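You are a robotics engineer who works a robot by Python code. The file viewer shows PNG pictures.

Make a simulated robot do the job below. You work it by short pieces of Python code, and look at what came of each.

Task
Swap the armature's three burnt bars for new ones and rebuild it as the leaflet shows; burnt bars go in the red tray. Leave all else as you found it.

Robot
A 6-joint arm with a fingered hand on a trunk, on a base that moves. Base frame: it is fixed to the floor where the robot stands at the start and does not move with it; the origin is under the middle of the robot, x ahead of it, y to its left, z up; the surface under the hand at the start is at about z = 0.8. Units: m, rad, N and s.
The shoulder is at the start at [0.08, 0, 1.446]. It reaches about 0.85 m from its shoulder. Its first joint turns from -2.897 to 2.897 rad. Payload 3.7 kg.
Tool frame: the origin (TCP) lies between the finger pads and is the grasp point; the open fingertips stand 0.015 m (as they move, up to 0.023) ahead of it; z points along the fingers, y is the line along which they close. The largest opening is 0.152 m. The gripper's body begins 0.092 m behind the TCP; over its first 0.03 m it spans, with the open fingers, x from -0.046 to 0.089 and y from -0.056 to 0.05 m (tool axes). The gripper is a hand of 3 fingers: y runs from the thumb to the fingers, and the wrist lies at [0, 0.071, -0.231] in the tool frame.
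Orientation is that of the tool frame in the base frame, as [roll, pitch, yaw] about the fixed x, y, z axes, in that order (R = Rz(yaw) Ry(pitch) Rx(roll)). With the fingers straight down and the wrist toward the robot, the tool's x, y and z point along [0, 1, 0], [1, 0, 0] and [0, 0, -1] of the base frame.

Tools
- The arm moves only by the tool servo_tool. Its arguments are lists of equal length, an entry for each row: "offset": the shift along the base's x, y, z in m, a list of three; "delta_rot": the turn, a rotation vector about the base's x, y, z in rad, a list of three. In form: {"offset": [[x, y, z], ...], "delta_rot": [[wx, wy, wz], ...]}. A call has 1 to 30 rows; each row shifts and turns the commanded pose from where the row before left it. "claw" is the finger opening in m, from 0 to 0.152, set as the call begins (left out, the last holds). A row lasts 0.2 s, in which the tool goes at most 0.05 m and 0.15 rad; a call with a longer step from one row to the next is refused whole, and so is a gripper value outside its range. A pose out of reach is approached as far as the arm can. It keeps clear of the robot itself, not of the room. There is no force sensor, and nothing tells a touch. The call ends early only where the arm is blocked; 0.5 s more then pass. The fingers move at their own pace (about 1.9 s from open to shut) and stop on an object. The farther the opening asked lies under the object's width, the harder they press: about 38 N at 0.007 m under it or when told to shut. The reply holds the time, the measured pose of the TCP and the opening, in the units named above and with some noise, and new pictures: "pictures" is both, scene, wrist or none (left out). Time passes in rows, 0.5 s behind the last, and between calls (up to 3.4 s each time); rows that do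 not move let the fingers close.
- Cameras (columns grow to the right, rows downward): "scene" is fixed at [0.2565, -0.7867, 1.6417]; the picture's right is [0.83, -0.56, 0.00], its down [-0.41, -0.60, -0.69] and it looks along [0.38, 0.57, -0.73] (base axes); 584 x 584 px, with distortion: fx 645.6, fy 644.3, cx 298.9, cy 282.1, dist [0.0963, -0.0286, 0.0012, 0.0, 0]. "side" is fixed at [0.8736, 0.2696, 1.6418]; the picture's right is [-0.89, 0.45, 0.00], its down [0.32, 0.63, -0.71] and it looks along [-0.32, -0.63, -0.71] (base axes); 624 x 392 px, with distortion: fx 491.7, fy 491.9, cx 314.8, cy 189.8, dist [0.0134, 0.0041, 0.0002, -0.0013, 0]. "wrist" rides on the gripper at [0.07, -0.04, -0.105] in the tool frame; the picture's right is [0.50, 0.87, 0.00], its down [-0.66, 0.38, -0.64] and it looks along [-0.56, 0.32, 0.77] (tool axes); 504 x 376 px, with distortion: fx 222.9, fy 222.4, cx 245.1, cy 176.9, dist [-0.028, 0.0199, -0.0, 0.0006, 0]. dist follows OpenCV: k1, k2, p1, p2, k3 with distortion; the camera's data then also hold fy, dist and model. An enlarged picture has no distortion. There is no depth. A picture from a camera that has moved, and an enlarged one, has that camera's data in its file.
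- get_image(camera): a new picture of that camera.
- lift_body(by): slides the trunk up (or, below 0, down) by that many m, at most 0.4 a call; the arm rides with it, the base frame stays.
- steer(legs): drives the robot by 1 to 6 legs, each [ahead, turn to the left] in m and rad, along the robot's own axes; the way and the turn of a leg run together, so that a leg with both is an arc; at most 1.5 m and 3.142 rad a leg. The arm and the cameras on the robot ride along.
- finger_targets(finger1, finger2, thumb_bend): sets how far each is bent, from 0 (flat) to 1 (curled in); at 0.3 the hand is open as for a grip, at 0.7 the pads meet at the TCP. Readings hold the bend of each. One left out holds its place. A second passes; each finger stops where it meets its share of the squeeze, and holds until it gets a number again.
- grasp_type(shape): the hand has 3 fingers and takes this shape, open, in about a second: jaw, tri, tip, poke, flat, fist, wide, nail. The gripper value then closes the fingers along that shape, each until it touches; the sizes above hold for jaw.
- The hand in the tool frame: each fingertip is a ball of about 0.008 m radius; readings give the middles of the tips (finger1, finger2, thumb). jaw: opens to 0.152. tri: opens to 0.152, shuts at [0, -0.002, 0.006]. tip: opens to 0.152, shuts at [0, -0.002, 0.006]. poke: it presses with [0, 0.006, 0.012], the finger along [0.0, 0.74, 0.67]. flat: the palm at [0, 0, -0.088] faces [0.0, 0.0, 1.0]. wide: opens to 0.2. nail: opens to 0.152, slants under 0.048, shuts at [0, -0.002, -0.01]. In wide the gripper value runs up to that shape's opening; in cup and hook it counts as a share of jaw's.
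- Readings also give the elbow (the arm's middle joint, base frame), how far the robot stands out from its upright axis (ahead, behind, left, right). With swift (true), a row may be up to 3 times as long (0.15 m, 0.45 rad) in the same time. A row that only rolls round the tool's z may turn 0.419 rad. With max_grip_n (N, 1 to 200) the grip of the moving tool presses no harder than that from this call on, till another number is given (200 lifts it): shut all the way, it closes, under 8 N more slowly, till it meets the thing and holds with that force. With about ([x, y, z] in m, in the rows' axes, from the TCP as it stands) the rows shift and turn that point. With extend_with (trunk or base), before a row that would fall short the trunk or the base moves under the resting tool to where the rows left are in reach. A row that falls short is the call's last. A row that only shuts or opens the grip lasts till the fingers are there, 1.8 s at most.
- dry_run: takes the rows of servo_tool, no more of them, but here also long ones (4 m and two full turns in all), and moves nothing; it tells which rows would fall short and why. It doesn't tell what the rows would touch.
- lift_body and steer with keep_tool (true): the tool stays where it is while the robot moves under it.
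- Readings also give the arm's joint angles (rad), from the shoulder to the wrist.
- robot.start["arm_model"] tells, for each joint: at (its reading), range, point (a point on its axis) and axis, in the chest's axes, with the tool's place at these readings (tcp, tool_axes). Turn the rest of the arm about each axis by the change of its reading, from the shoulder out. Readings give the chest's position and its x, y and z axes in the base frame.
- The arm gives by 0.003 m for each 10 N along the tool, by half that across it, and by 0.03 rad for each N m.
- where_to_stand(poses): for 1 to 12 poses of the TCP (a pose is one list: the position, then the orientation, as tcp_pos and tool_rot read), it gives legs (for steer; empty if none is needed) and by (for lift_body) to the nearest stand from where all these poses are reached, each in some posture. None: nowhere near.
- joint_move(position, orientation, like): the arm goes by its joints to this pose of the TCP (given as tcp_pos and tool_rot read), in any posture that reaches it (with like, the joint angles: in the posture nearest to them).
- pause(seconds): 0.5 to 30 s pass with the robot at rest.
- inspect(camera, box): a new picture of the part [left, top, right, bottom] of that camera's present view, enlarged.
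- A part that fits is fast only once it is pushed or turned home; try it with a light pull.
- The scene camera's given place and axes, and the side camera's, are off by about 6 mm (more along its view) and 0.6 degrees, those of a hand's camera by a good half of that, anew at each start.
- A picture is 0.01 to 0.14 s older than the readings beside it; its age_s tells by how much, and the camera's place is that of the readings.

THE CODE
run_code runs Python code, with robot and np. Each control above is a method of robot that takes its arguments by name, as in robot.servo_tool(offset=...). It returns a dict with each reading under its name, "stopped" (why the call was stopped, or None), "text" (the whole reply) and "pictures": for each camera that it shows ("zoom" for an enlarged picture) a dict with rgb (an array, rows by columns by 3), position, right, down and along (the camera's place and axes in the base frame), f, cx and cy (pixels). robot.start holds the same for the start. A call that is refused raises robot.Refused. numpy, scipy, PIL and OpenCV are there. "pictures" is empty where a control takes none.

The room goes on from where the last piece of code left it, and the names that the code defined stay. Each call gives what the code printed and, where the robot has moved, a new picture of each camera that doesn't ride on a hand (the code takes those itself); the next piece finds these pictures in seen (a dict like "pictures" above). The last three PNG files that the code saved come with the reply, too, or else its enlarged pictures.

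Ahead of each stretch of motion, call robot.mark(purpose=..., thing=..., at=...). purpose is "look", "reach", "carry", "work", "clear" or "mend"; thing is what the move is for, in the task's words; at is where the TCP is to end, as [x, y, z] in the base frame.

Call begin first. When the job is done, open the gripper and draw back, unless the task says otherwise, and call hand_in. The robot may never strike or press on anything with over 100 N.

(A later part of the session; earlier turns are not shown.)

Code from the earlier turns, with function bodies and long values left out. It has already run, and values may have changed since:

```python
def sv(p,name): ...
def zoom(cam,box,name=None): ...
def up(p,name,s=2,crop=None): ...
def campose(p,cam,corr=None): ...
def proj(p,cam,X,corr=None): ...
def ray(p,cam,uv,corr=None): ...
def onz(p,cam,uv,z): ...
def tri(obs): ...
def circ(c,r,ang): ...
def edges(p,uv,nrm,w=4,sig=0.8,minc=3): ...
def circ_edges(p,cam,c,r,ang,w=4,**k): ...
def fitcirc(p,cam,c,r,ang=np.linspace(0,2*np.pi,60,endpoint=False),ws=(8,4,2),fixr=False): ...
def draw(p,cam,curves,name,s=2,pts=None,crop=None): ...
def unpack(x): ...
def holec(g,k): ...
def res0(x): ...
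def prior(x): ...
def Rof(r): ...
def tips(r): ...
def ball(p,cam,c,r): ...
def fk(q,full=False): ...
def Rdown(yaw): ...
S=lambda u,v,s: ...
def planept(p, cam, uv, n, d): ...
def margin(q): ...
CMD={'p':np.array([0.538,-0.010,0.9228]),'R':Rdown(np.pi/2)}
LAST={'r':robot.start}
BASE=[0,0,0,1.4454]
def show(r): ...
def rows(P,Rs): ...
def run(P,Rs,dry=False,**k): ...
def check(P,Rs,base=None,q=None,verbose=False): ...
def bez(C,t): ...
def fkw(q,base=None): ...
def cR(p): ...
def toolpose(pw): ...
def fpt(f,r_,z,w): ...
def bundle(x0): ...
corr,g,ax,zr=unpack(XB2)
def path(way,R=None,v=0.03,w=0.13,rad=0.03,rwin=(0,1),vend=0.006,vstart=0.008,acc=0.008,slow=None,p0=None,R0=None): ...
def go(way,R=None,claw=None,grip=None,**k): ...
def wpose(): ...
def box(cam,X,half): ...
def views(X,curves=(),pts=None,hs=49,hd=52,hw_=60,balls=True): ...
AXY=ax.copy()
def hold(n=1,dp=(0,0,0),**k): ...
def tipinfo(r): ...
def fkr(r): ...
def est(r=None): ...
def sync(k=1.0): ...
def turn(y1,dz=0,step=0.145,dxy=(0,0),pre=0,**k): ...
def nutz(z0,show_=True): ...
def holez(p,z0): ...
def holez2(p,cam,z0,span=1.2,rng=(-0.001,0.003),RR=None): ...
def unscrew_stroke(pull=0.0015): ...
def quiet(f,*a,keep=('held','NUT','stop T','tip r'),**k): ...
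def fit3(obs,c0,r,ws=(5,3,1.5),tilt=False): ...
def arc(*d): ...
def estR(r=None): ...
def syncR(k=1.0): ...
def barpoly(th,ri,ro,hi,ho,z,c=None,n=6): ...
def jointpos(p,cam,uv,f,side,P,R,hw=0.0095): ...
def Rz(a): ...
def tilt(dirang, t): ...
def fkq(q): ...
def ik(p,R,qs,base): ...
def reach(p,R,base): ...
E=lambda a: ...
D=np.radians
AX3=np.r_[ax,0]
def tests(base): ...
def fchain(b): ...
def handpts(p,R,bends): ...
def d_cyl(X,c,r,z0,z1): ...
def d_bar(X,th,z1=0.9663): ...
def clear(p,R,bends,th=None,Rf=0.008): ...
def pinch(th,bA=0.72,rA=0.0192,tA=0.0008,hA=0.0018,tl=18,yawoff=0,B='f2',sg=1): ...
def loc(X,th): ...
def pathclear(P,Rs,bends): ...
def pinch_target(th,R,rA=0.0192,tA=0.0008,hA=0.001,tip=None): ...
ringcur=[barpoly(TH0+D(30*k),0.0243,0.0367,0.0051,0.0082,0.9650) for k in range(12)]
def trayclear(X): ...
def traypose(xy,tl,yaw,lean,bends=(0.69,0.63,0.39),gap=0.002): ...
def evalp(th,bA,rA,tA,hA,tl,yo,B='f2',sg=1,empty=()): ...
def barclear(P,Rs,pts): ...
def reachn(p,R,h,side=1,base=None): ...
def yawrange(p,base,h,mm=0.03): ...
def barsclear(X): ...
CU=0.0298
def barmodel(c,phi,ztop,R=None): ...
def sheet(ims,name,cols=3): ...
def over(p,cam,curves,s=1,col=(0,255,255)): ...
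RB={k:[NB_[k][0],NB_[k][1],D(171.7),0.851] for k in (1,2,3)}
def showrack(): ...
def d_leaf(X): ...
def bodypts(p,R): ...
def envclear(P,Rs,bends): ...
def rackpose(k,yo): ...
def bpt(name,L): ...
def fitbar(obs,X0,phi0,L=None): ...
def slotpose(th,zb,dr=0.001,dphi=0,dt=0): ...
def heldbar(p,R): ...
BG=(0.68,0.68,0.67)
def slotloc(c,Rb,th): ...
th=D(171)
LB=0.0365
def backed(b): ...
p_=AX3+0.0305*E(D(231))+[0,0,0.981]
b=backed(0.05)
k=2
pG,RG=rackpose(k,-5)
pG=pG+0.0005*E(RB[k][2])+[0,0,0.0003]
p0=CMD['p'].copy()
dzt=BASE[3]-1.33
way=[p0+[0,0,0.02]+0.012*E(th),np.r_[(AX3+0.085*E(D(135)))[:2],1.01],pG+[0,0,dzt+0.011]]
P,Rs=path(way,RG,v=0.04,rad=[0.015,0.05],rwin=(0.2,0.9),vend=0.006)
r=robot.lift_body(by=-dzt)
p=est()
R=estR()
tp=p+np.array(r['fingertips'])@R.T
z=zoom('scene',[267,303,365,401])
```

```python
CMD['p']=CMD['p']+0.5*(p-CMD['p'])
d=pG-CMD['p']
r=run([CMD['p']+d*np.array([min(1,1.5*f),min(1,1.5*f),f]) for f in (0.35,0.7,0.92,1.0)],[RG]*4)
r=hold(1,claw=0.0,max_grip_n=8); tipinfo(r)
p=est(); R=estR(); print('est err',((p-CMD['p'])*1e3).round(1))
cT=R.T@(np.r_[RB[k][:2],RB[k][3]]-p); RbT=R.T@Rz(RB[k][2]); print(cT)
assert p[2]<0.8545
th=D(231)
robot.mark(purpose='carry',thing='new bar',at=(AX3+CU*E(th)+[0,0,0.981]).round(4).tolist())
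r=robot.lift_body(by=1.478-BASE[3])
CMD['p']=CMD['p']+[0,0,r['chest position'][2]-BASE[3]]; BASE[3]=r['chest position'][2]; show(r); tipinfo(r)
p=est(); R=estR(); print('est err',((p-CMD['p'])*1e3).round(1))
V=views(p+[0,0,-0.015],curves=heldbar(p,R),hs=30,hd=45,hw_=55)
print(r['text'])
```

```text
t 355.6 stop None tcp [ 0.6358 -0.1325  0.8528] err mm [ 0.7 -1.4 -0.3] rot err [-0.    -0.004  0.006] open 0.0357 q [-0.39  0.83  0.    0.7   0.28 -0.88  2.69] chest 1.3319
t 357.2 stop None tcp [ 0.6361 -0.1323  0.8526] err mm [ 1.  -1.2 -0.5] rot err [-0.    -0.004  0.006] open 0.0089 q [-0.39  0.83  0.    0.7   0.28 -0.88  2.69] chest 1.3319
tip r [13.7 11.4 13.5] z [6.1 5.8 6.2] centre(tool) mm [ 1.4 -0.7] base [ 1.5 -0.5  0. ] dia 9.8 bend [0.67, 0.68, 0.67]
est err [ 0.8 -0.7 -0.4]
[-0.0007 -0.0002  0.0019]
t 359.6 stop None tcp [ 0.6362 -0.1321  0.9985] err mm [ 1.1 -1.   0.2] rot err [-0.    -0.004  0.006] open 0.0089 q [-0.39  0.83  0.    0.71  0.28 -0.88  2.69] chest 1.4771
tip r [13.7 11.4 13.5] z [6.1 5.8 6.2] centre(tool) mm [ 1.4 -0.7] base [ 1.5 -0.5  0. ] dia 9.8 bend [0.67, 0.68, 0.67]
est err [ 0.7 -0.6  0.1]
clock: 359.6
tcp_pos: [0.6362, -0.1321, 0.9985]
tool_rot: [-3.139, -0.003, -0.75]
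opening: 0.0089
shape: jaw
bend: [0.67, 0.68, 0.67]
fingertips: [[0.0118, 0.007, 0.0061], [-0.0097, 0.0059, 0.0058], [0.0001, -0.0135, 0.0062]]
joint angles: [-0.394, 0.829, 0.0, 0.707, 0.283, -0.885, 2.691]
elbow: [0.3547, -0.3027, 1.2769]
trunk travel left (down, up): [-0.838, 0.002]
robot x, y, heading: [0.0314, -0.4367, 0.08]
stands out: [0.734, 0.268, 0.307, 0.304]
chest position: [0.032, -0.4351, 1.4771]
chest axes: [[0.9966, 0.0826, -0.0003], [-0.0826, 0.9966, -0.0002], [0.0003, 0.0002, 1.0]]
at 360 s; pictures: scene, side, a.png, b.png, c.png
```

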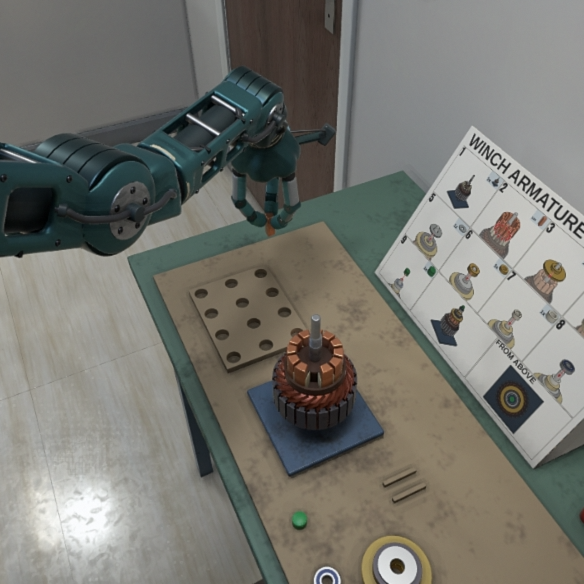

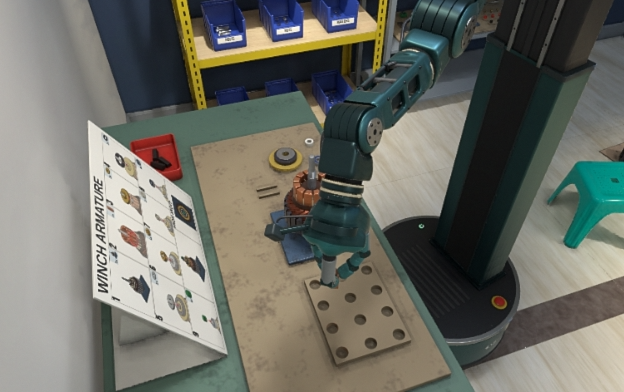

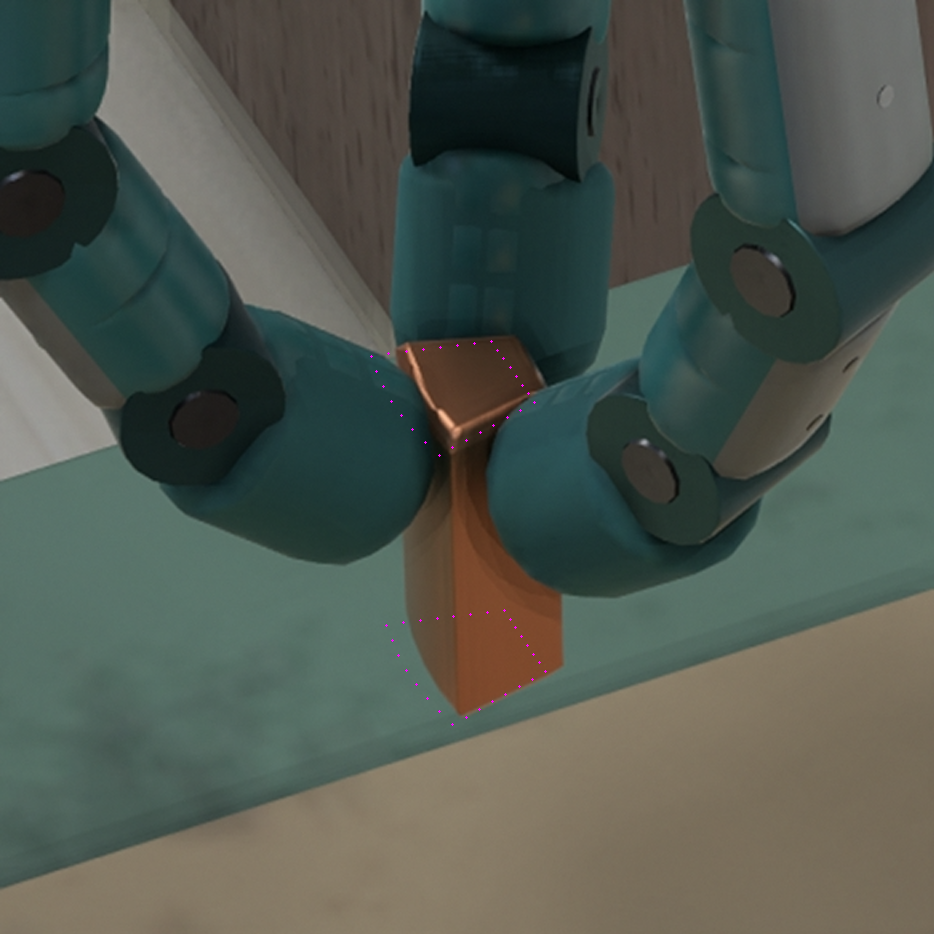

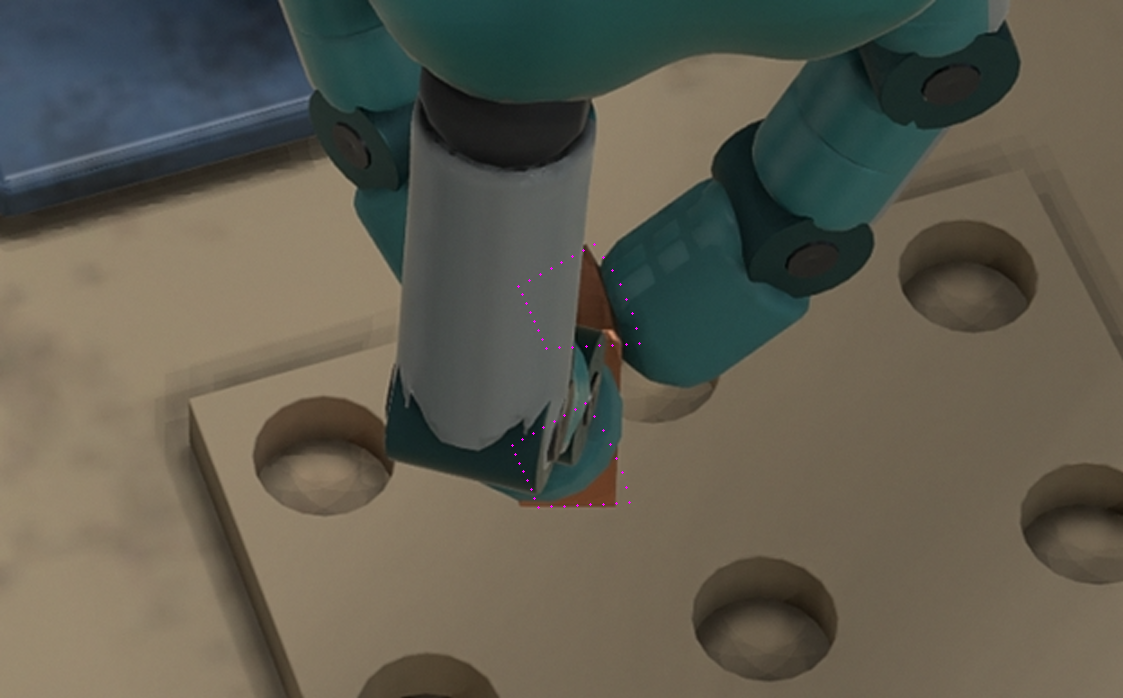

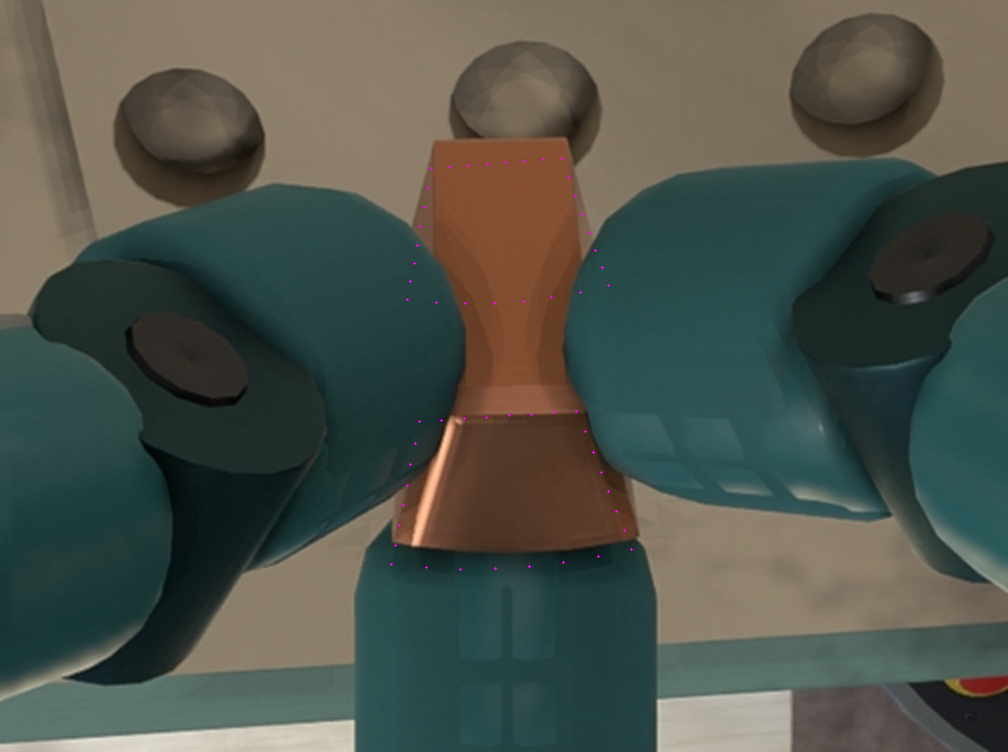

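```python
obs=[(V['scene'],'scene',n,S(u,v,1.6)) for n,u,v in (('bo+',461,715),('bi+',563,664),('to+',451,452),('to-',397,352))]+[(V['side'],'side',n,S(u,v,1.8)) for n,u,v in (('bo-',616,506),('bi-',519,506),('to-',622,346))]+[(V['wrist'],'wrist',n,S(u,v,2)) for n,u,v in (('bi-',434,141),('bi+',568,138),('to-',391,540),('to+',638,536))]
c,Rb,_=fitbar(obs,p+R@cT,D(170),L=LB)
cT=R.T@(c-p); RbT=R.T@Rb; print(cT, np.degrees(np.arctan2(R[1,0],R[0,0])))
e0=p-CMD['p']; r0=LAST['r']
r=robot.steer(legs=[[-0.047,0.0]]); LAST['r']=r; print(r['text'])
```

```text
top centre [ 0.6372 -0.1321  0.9968] phi 167.9 axis [-0.007 -0.017  1.   ] L 36.5 res [0.35 0.4  0.06 0.51 0.56 0.25 0.28 0.15 0.19 0.11 0.18]
[ 0.0012 -0.0006  0.0015] -42.96659413641139
clock: 361.1
tcp_pos: [0.5854, -0.1345, 0.9997]
tool_rot: [-3.137, -0.005, -0.748]
opening: 0.0089
shape: jaw
bend: [0.67, 0.68, 0.67]
fingertips: [[0.0118, 0.007, 0.0061], [-0.0097, 0.0059, 0.0058], [-0.0008, -0.0119, 0.0061]]
joint angles: [-0.394, 0.829, 0.0, 0.709, 0.283, -0.885, 2.691]
elbow: [0.3068, -0.3072, 1.2742]
trunk travel left (down, up): [-0.838, 0.002]
robot x, y, heading: [-0.018, -0.4399, 0.084]
stands out: [0.731, 0.268, 0.306, 0.304]
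chest position: [-0.0197, -0.4406, 1.4777]
chest axes: [[0.9964, 0.0844, 0.002], [-0.0844, 0.9964, 0.0], [-0.0019, -0.0002, 1.0]]
at 361 s; pictures: scene, side
```

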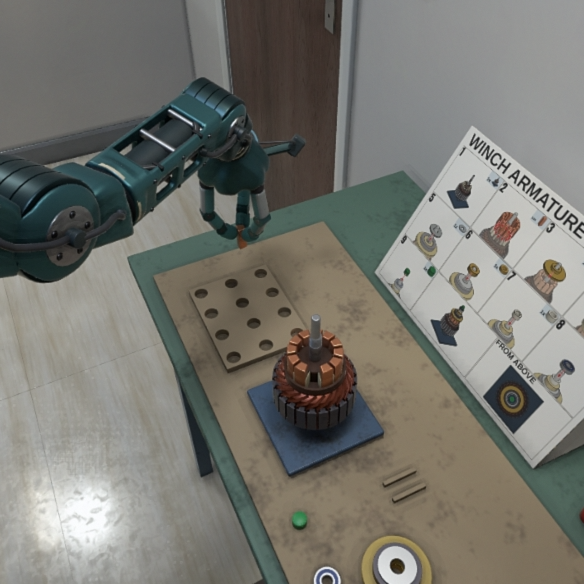

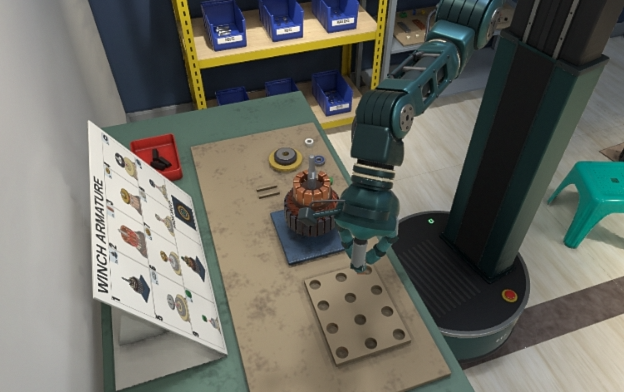

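```python
BASE_OLD=list(BASE)
BASE[:]=[-0.0191,-0.4399,0.0851,r['chest position'][2]]
Ws=[toolpose(robot.get_image(camera='wrist')['pictures']['wrist']) for _ in range(3)]
print('reading',r['tcp_pos'],'wrist',[w[0].round(4).tolist() for w in Ws],'fk',fkr(r)[0].round(4))
print('before: reading',r0['tcp_pos'],'fk',fkw(np.array(r0['joint angles']),BASE_OLD)[0].round(4))
p=est(); R=estR(); print(p)
V=views(p+[0,0,-0.015],curves=heldbar(p,R),hs=30,hd=45,hw_=55)
```

```text
reading [0.5854, -0.1345, 0.9997] wrist [[0.5854, -0.1344, 1.0007], [0.5854, -0.1344, 1.0007], [0.5854, -0.1344, 1.0007]] fk [ 0.5851 -0.134   0.9991]
before: reading [0.6362, -0.1321, 0.9985] fk [ 0.6348 -0.1313  0.9979]
[ 0.5853 -0.1343  0.9998]
at 361 s; pictures: a.png, b.png, c.png
```

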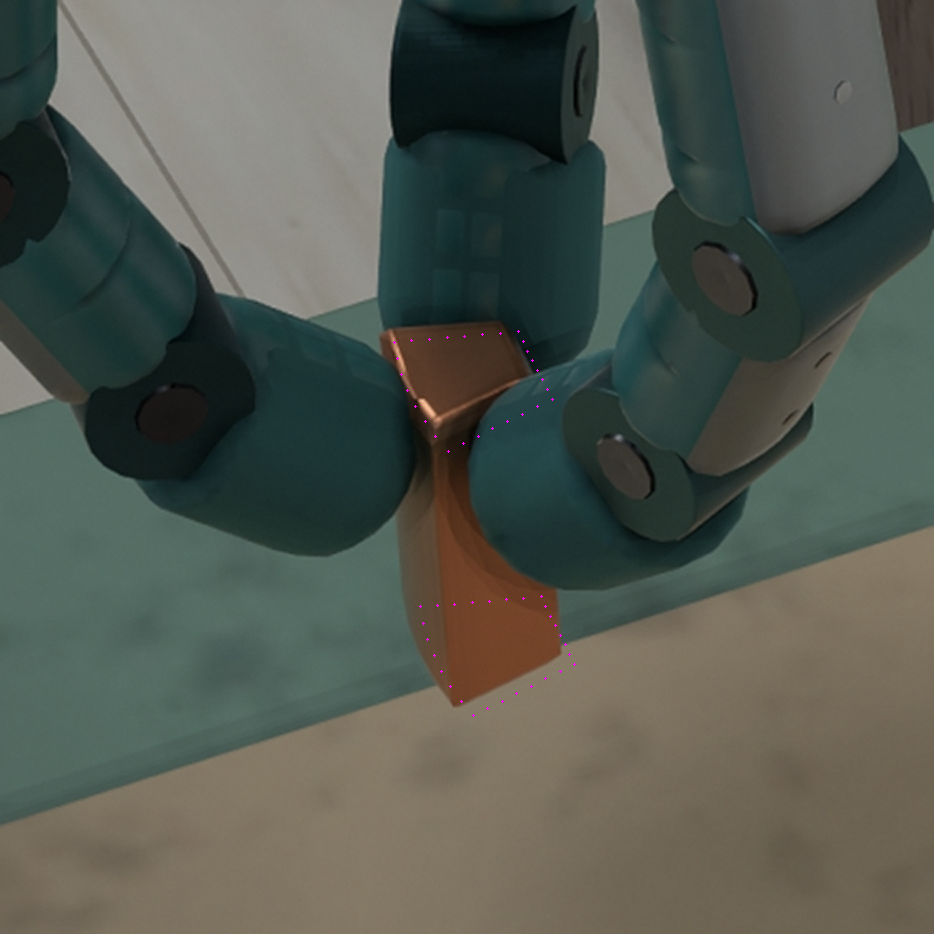

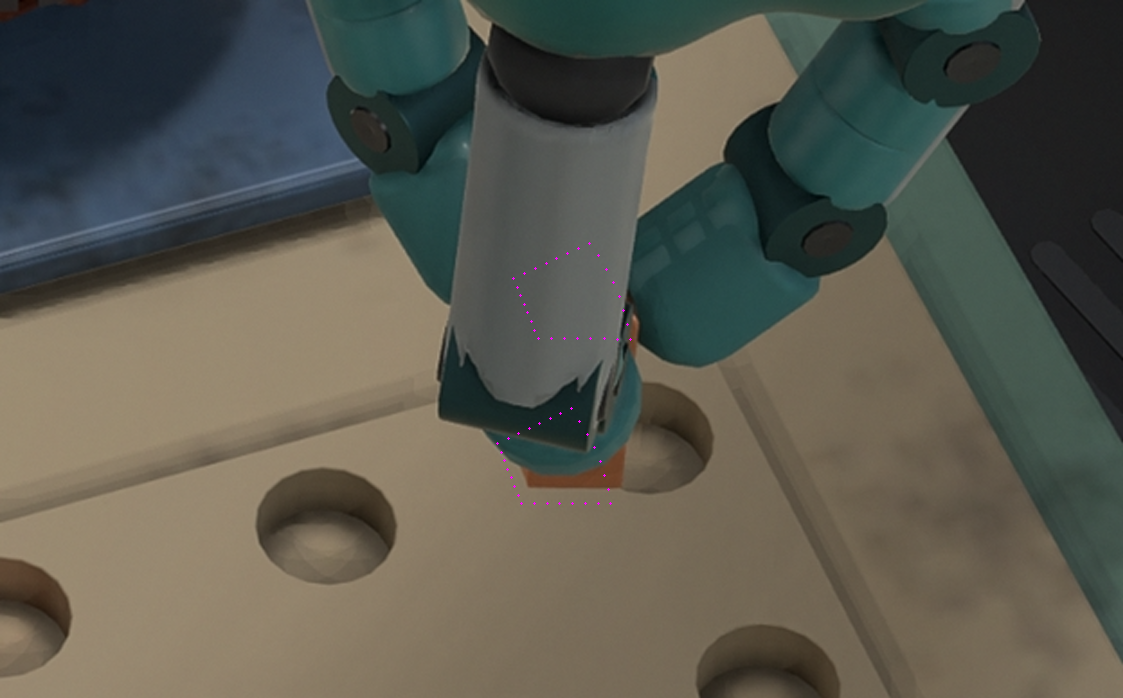

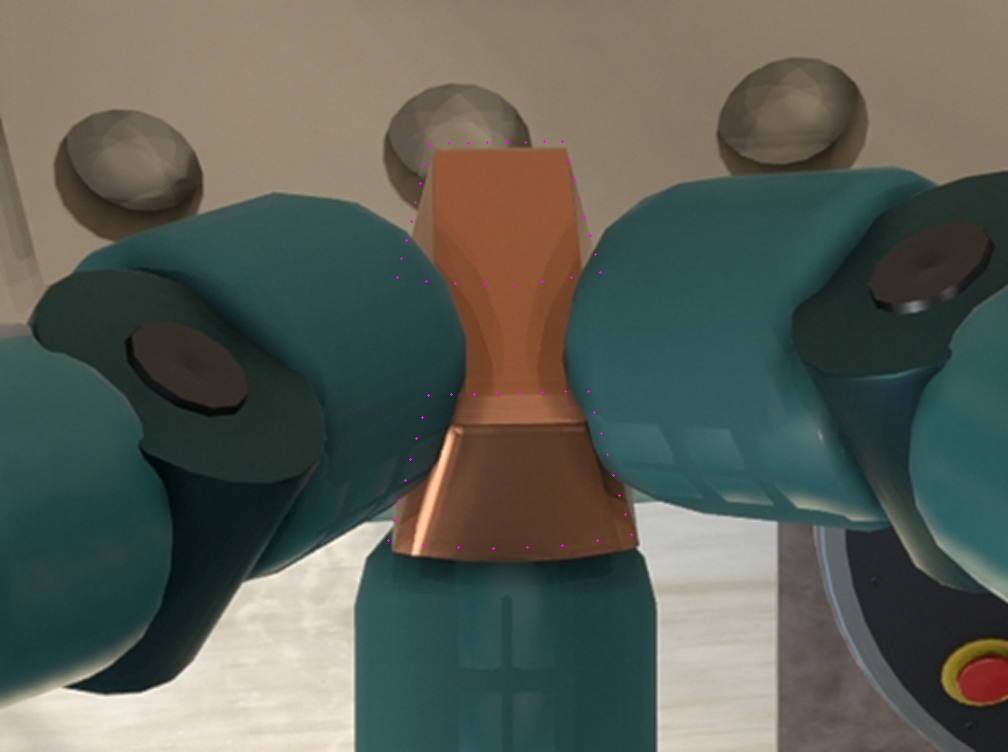

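```python
CMD['p']=p+[-0.0007,0,0.0005]; CMD['R']=R.copy()
pS,RS=slotpose(th,0.9712,dr=0.001); print(pS,reachn(pS,RS,BASE[3]),reachn(pS-[0,0,0.028],RS,BASE[3]))
way=[np.r_[(AX3+0.105*E(D(165)))[:2],1.012],np.r_[(AX3+0.075*E(D(222)))[:2],1.012],pS]
for rw in ((0,0.95),(0.3,0.97),(0.5,1.0)):
    P,Rs=path(way,RS,v=0.035,rad=[0.08,0.03],rwin=rw,vend=0.004,vstart=0.006,acc=0.006); check(P,Rs); pathclear(P,Rs,BG); envclear(P,Rs,BG)
    print(min(min(d_cyl(X,ax,0.037,0.8,0.9663).min(),d_cyl(X,ax,0.065,0.8,0.935).min()) for a,b in zip(P,Rs) for X in heldbar(a,b)))
```

```text
[ 0.5402 -0.3876  1.0092] (0.06, 6, 1.37) (0.15, 6, 1.3)
rows 15 min margin -0.018 joint 6 row 11, max err 0.0000, min elbow 0.81 end q [ 0.12  0.66  0.    1.08  0.68 -1.94  1.37]
{'f1 shaft': 13.3, 'f1 ring': 29.3, 'f2 shaft': 28.9, 'f2 ring': 29.8, 'th shaft': 12.7, 'th ring': 28.9, 'palm': 57.6}
{'leaf': 257, 'shaft body': 42, 'shaft fing': 12}
0.0049000000000000155
rows 17 min margin 0.003 joint 6 row 13, max err 0.0000, min elbow 0.81 end q [ 0.12  0.66  0.    1.08  0.68 -1.94  1.37]
{'f1 shaft': 13.3, 'f1 ring': 29.3, 'f2 shaft': 28.9, 'f2 ring': 29.8, 'th shaft': 12.7, 'th ring': 28.9, 'palm': 57.5}
{'leaf': 257, 'shaft body': 42, 'shaft fing': 12}
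0.0049000000000000155
rows 18 min margin 0.045 joint 6 row 15, max err 0.0000, min elbow 0.81 end q [ 0.12  0.66  0.    1.08  0.68 -1.94  1.37]
{'f1 shaft': 13.3, 'f1 ring': 29.3, 'f2 shaft': 28.9, 'f2 ring': 29.8, 'th shaft': 12.7, 'th ring': 28.9, 'palm': 57.5}
{'leaf': 257, 'shaft body': 42, 'shaft fing': 12}
0.0049000000000000155
at 361 s; pictures: none, as the robot has not moved
```

```python
way=[np.r_[(AX3+0.095*E(D(160)))[:2],1.011],np.r_[(AX3+0.065*E(D(220)))[:2],1.011],pS]
P,Rs=path(way,RS,v=0.035,rad=[0.07,0.025],rwin=(0.5,1.0),vend=0.004,vstart=0.006,acc=0.006); check(P,Rs); pathclear(P,Rs,BG)
r=run(P,Rs); BASE[3]=r['chest position'][2]; tipinfo(r)
p=est(); R=estR(); print('est err',((p-CMD['p'])*1e3).round(1)); slotloc(p+R@cT,R@RbT,th); print(r['tcp_pos'],fkr(r)[0],r['chest axes'])
V=views(AX3+0.03*E(th)+[0,0,0.975],curves=heldbar(p,R)+ringcur,hs=32,hd=38,hw_=75)
```

```text
rows 17 min margin 0.048 joint 6 row 14, max err 0.0000, min elbow 0.81 end q [ 0.12  0.66  0.    1.08  0.68 -1.94  1.37]
{'f1 shaft': 13.3, 'f1 ring': 29.3, 'f2 shaft': 28.9, 'f2 ring': 29.8, 'th shaft': 12.7, 'th ring': 28.9, 'palm': 57.5}
t 365.0 stop None tcp [ 0.5412 -0.3891  1.0095] err mm [ 1.  -1.5  0.3] rot err [-0.005  0.     0.002] open 0.0094 q [ 0.12  0.66  0.    1.09  0.68 -1.95  1.37] chest 1.4769
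tip r [13.7 11.4 12.4] z [6.1 5.8 5.9] centre(tool) mm [1.4 0.1] base [1.3 0.4 0. ] dia 9.0 bend [0.67, 0.68, 0.67]
est err [ 0.3 -0.6  0.1]
top [[ 1.3  0.6 42.8]] bottom [[1.4 0.7 6.3]] dphi 0.1
[0.5412, -0.3891, 1.0095] [ 0.5384 -0.388   1.0079] [[0.9964, 0.0843, -0.0001], [-0.0843, 0.9964, 0.0001], [0.0001, -0.0001, 1.0]]
at 365 s; pictures: scene, side, a.png, b.png, c.png
```

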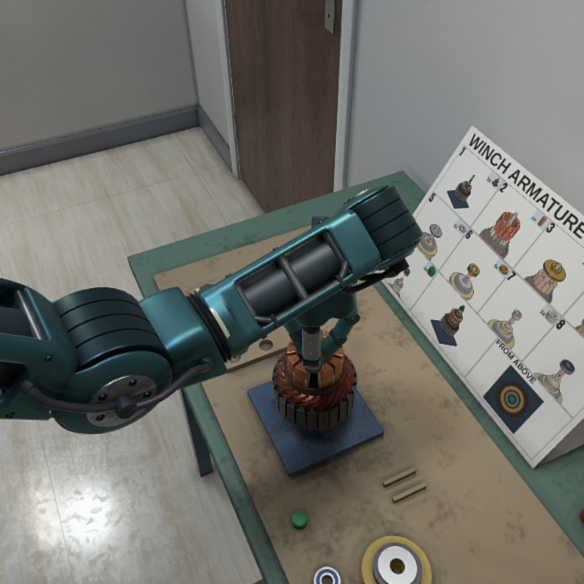

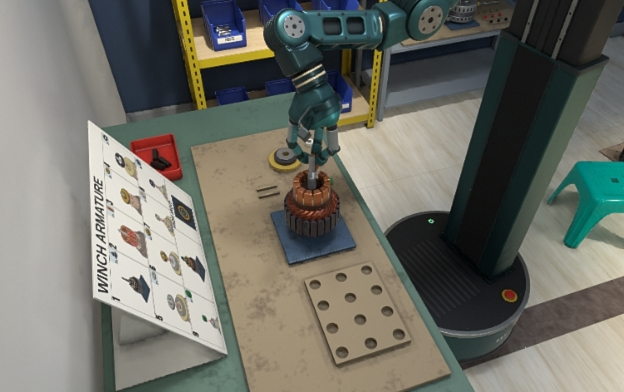

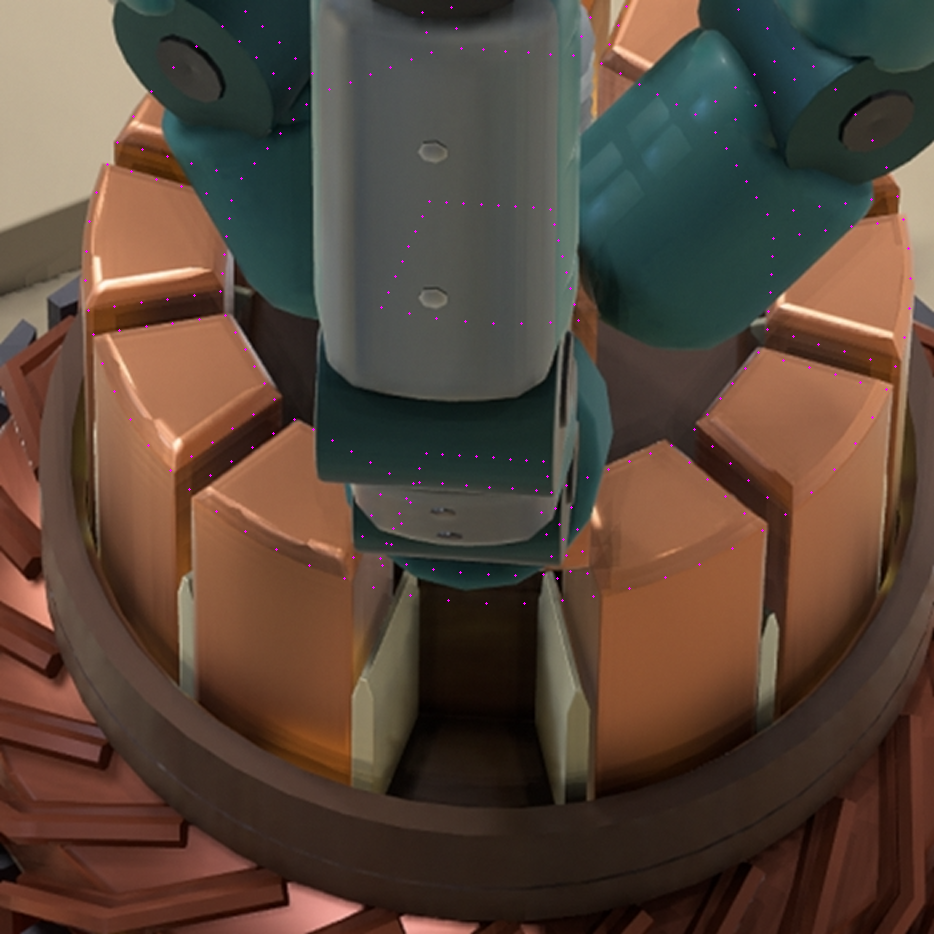

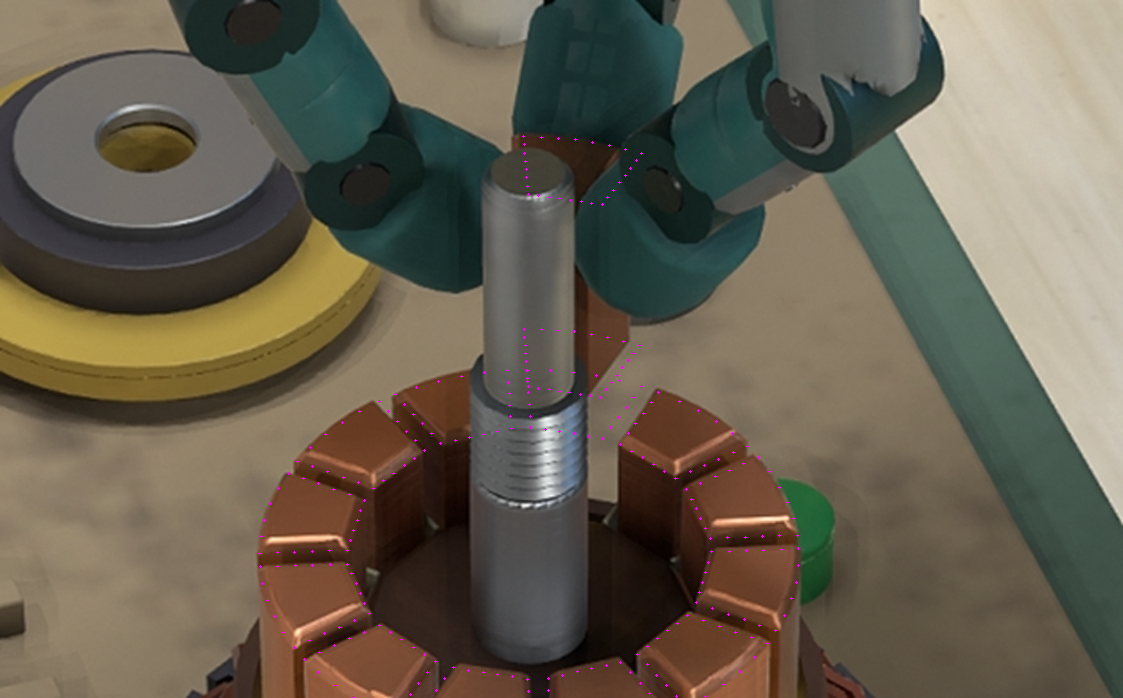

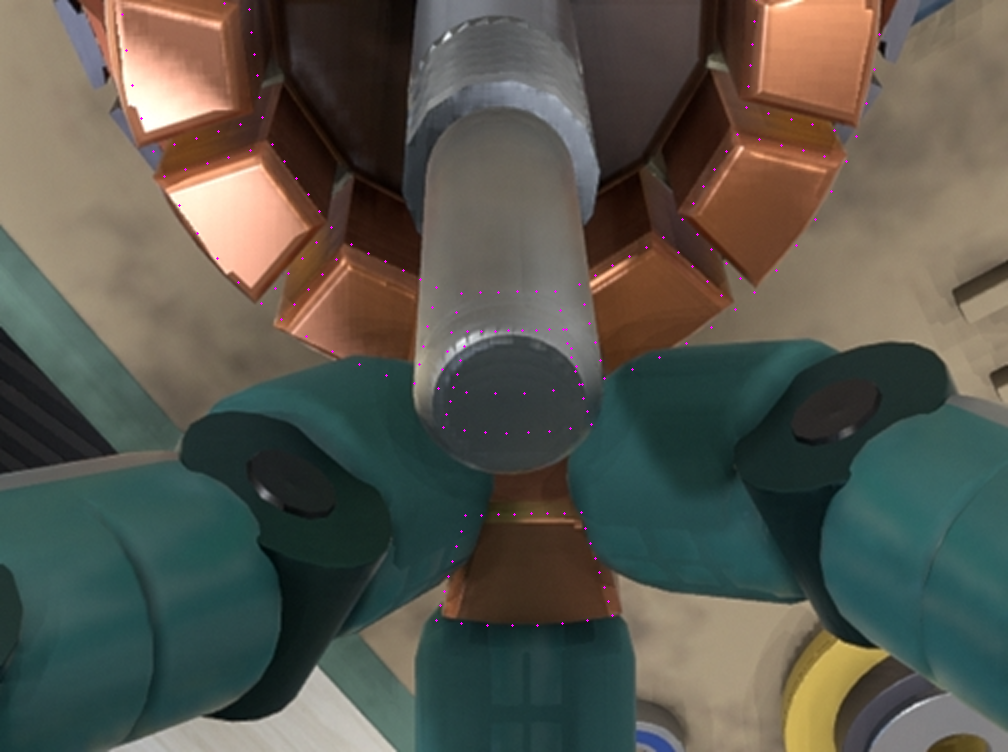

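```python
obs=[(V['scene'],'scene','bo+',S(591,568,1.6)),(V['side'],'side','bo-',S(629,341,1.8)),(V['side'],'side','to+',S(513,138,1.8))]
c0=p+R@cT; Rb=R@RbT
A=[];b_=[]
for pic,cam,nm,uv in obs:
    X=c0+Rb@bpt(nm,LB); C,d=ray(pic,cam,uv); M=np.eye(3)-np.outer(d[0],d[0]); A.append(M); b_.append(M@(C-X))
dx=np.linalg.lstsq(np.vstack(A+[0.3*np.eye(3)]),np.r_[np.concatenate(b_),0,0,0],rcond=None)[0]; print(dx*1e3); slotloc(c0+dx,Rb,th)
cT=R.T@(c0+dx-p)
CMD['p']=CMD['p']+0.6*(p-CMD['p'])
pS,RS=slotpose(th,0.9675,dr=0.0013,dt=0.0003); d=pS-CMD['p']; print(d)
r=run([CMD['p']+d*np.array([0.6,0.6,0.4]),pS],[RS]*2)
p=est(); R=estR(); print('est err',((p-CMD['p'])*1e3).round(1)); slotloc(p+R@cT,R@RbT,th)
V=views(AX3+0.03*E(th)+[0,0,0.975],curves=heldbar(p,R),hs=32,hd=38,hw_=75)
```

```text
[ 1.2979 -0.6988  0.1991]
top [[ 1.  2. 43.]] bottom [[1.2 2.1 6.5]] dphi 0.1
[-0.0014  0.0006 -0.0039]
t 365.9 stop None tcp [ 0.5406 -0.3875  1.0047] err mm [ 1.7 -0.2 -0.7] rot err [-0.006  0.001  0.   ] open 0.0095 q [ 0.12  0.66  0.    1.08  0.67 -1.93  1.37] chest 1.4769
est err [ 1.5 -0.1 -0.7]
top [[ 0.4  1.5 38.3]] bottom [[0.6 1.6 1.8]] dphi 0.0
at 366 s; pictures: scene, side, a.png, b.png, c.png
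```

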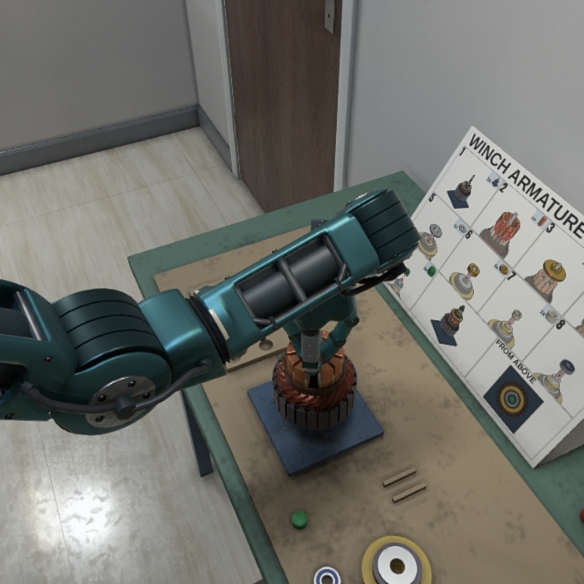

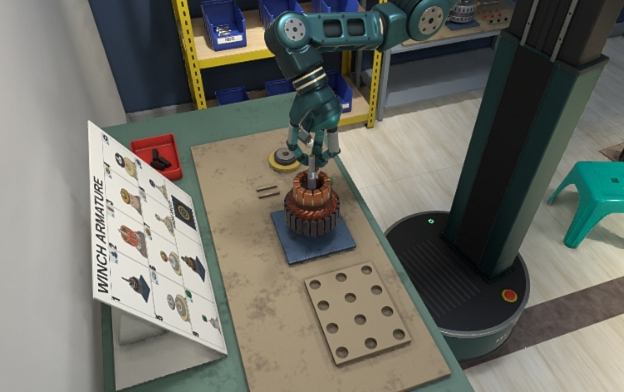

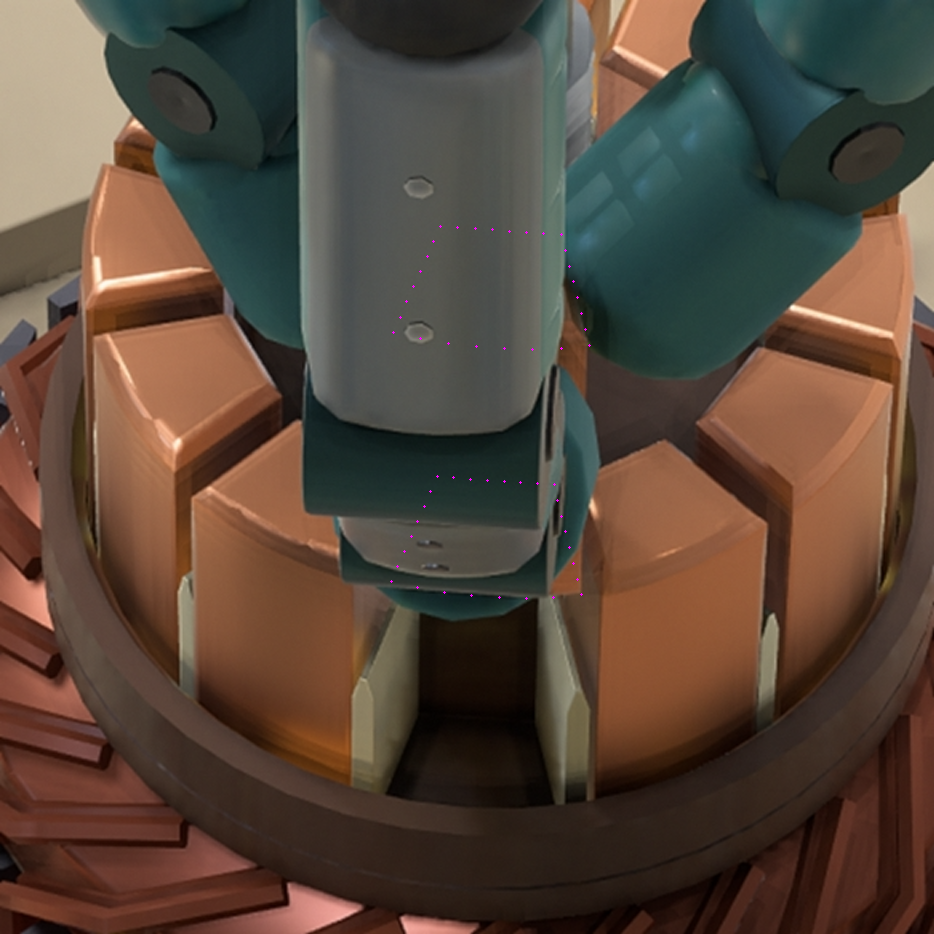

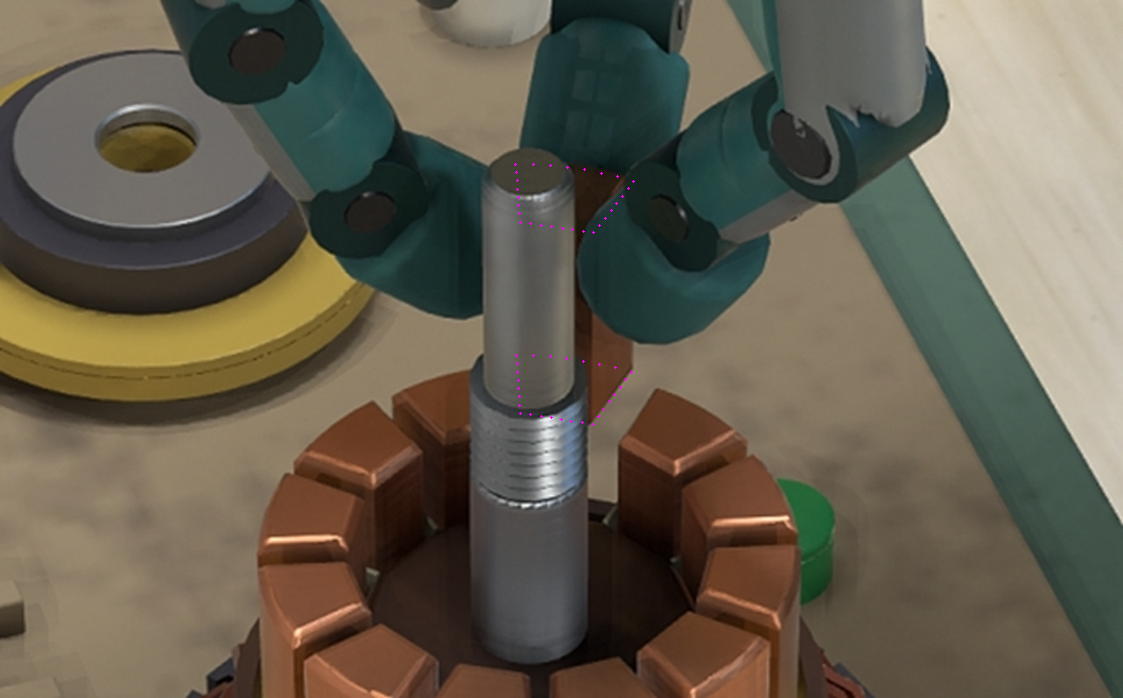

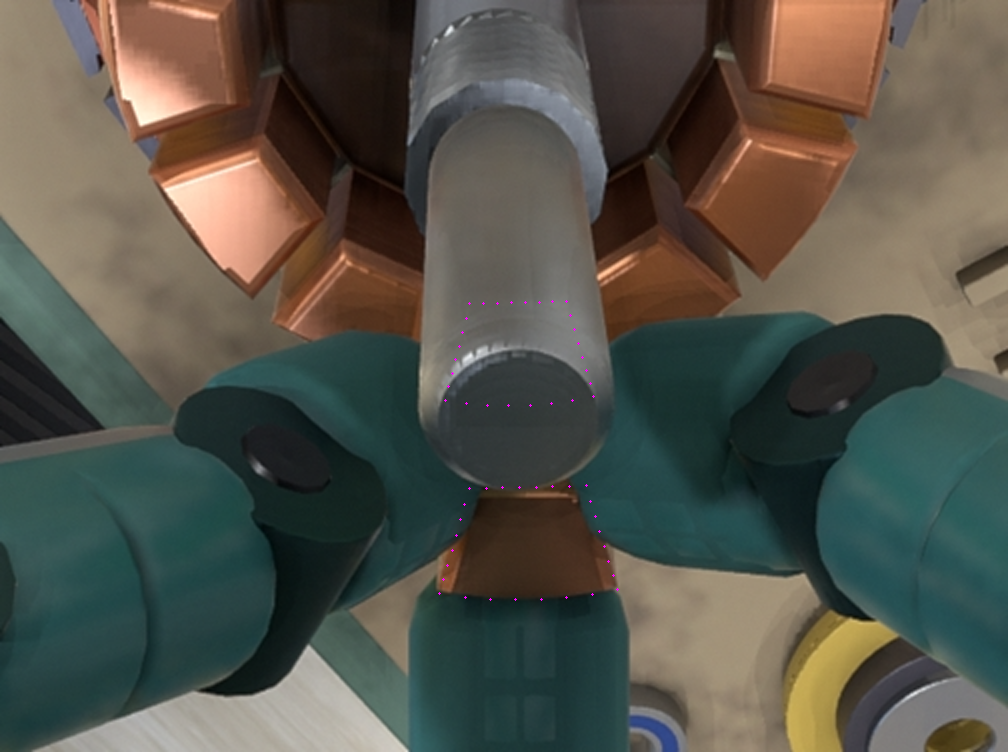

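```python
CMD['p']=CMD['p']+0.8*(p-CMD['p'])
pS,RS=slotpose(th,0.9535,dr=0.0011,dt=0.0); d=pS-CMD['p']; print(d); fs=(0.2,0.5,0.82,1.0)
r=run([CMD['p']+d*np.array([min(1,4*f),min(1,4*f),f]) for f in fs],[RS]*len(fs))
p=est(); R=estR(); print('est err',((p-CMD['p'])*1e3).round(1)); slotloc(p+R@cT,R@RbT,th)
V=views(AX3+0.03*E(th)+[0,0,0.965],curves=heldbar(p,R),hs=32,hd=38,hw_=75)
```

```text
[-0.0013  0.0004 -0.0135]
t 367.2 stop None tcp [ 0.5406 -0.3848  0.9898] err mm [ 1.8  2.1 -1.6] rot err [-0.005  0.002  0.004] open 0.0095 q [ 0.12  0.65  0.    1.03  0.66 -1.89  1.34] chest 1.4769
est err [ 0.1  1.3 -1.9]
top [[ 0.1 -0.7 23.1]] bottom [[  0.3  -0.6 -13.4]] dphi 0.1
at 367 s; pictures: scene, side, a.png, b.png, c.png
```

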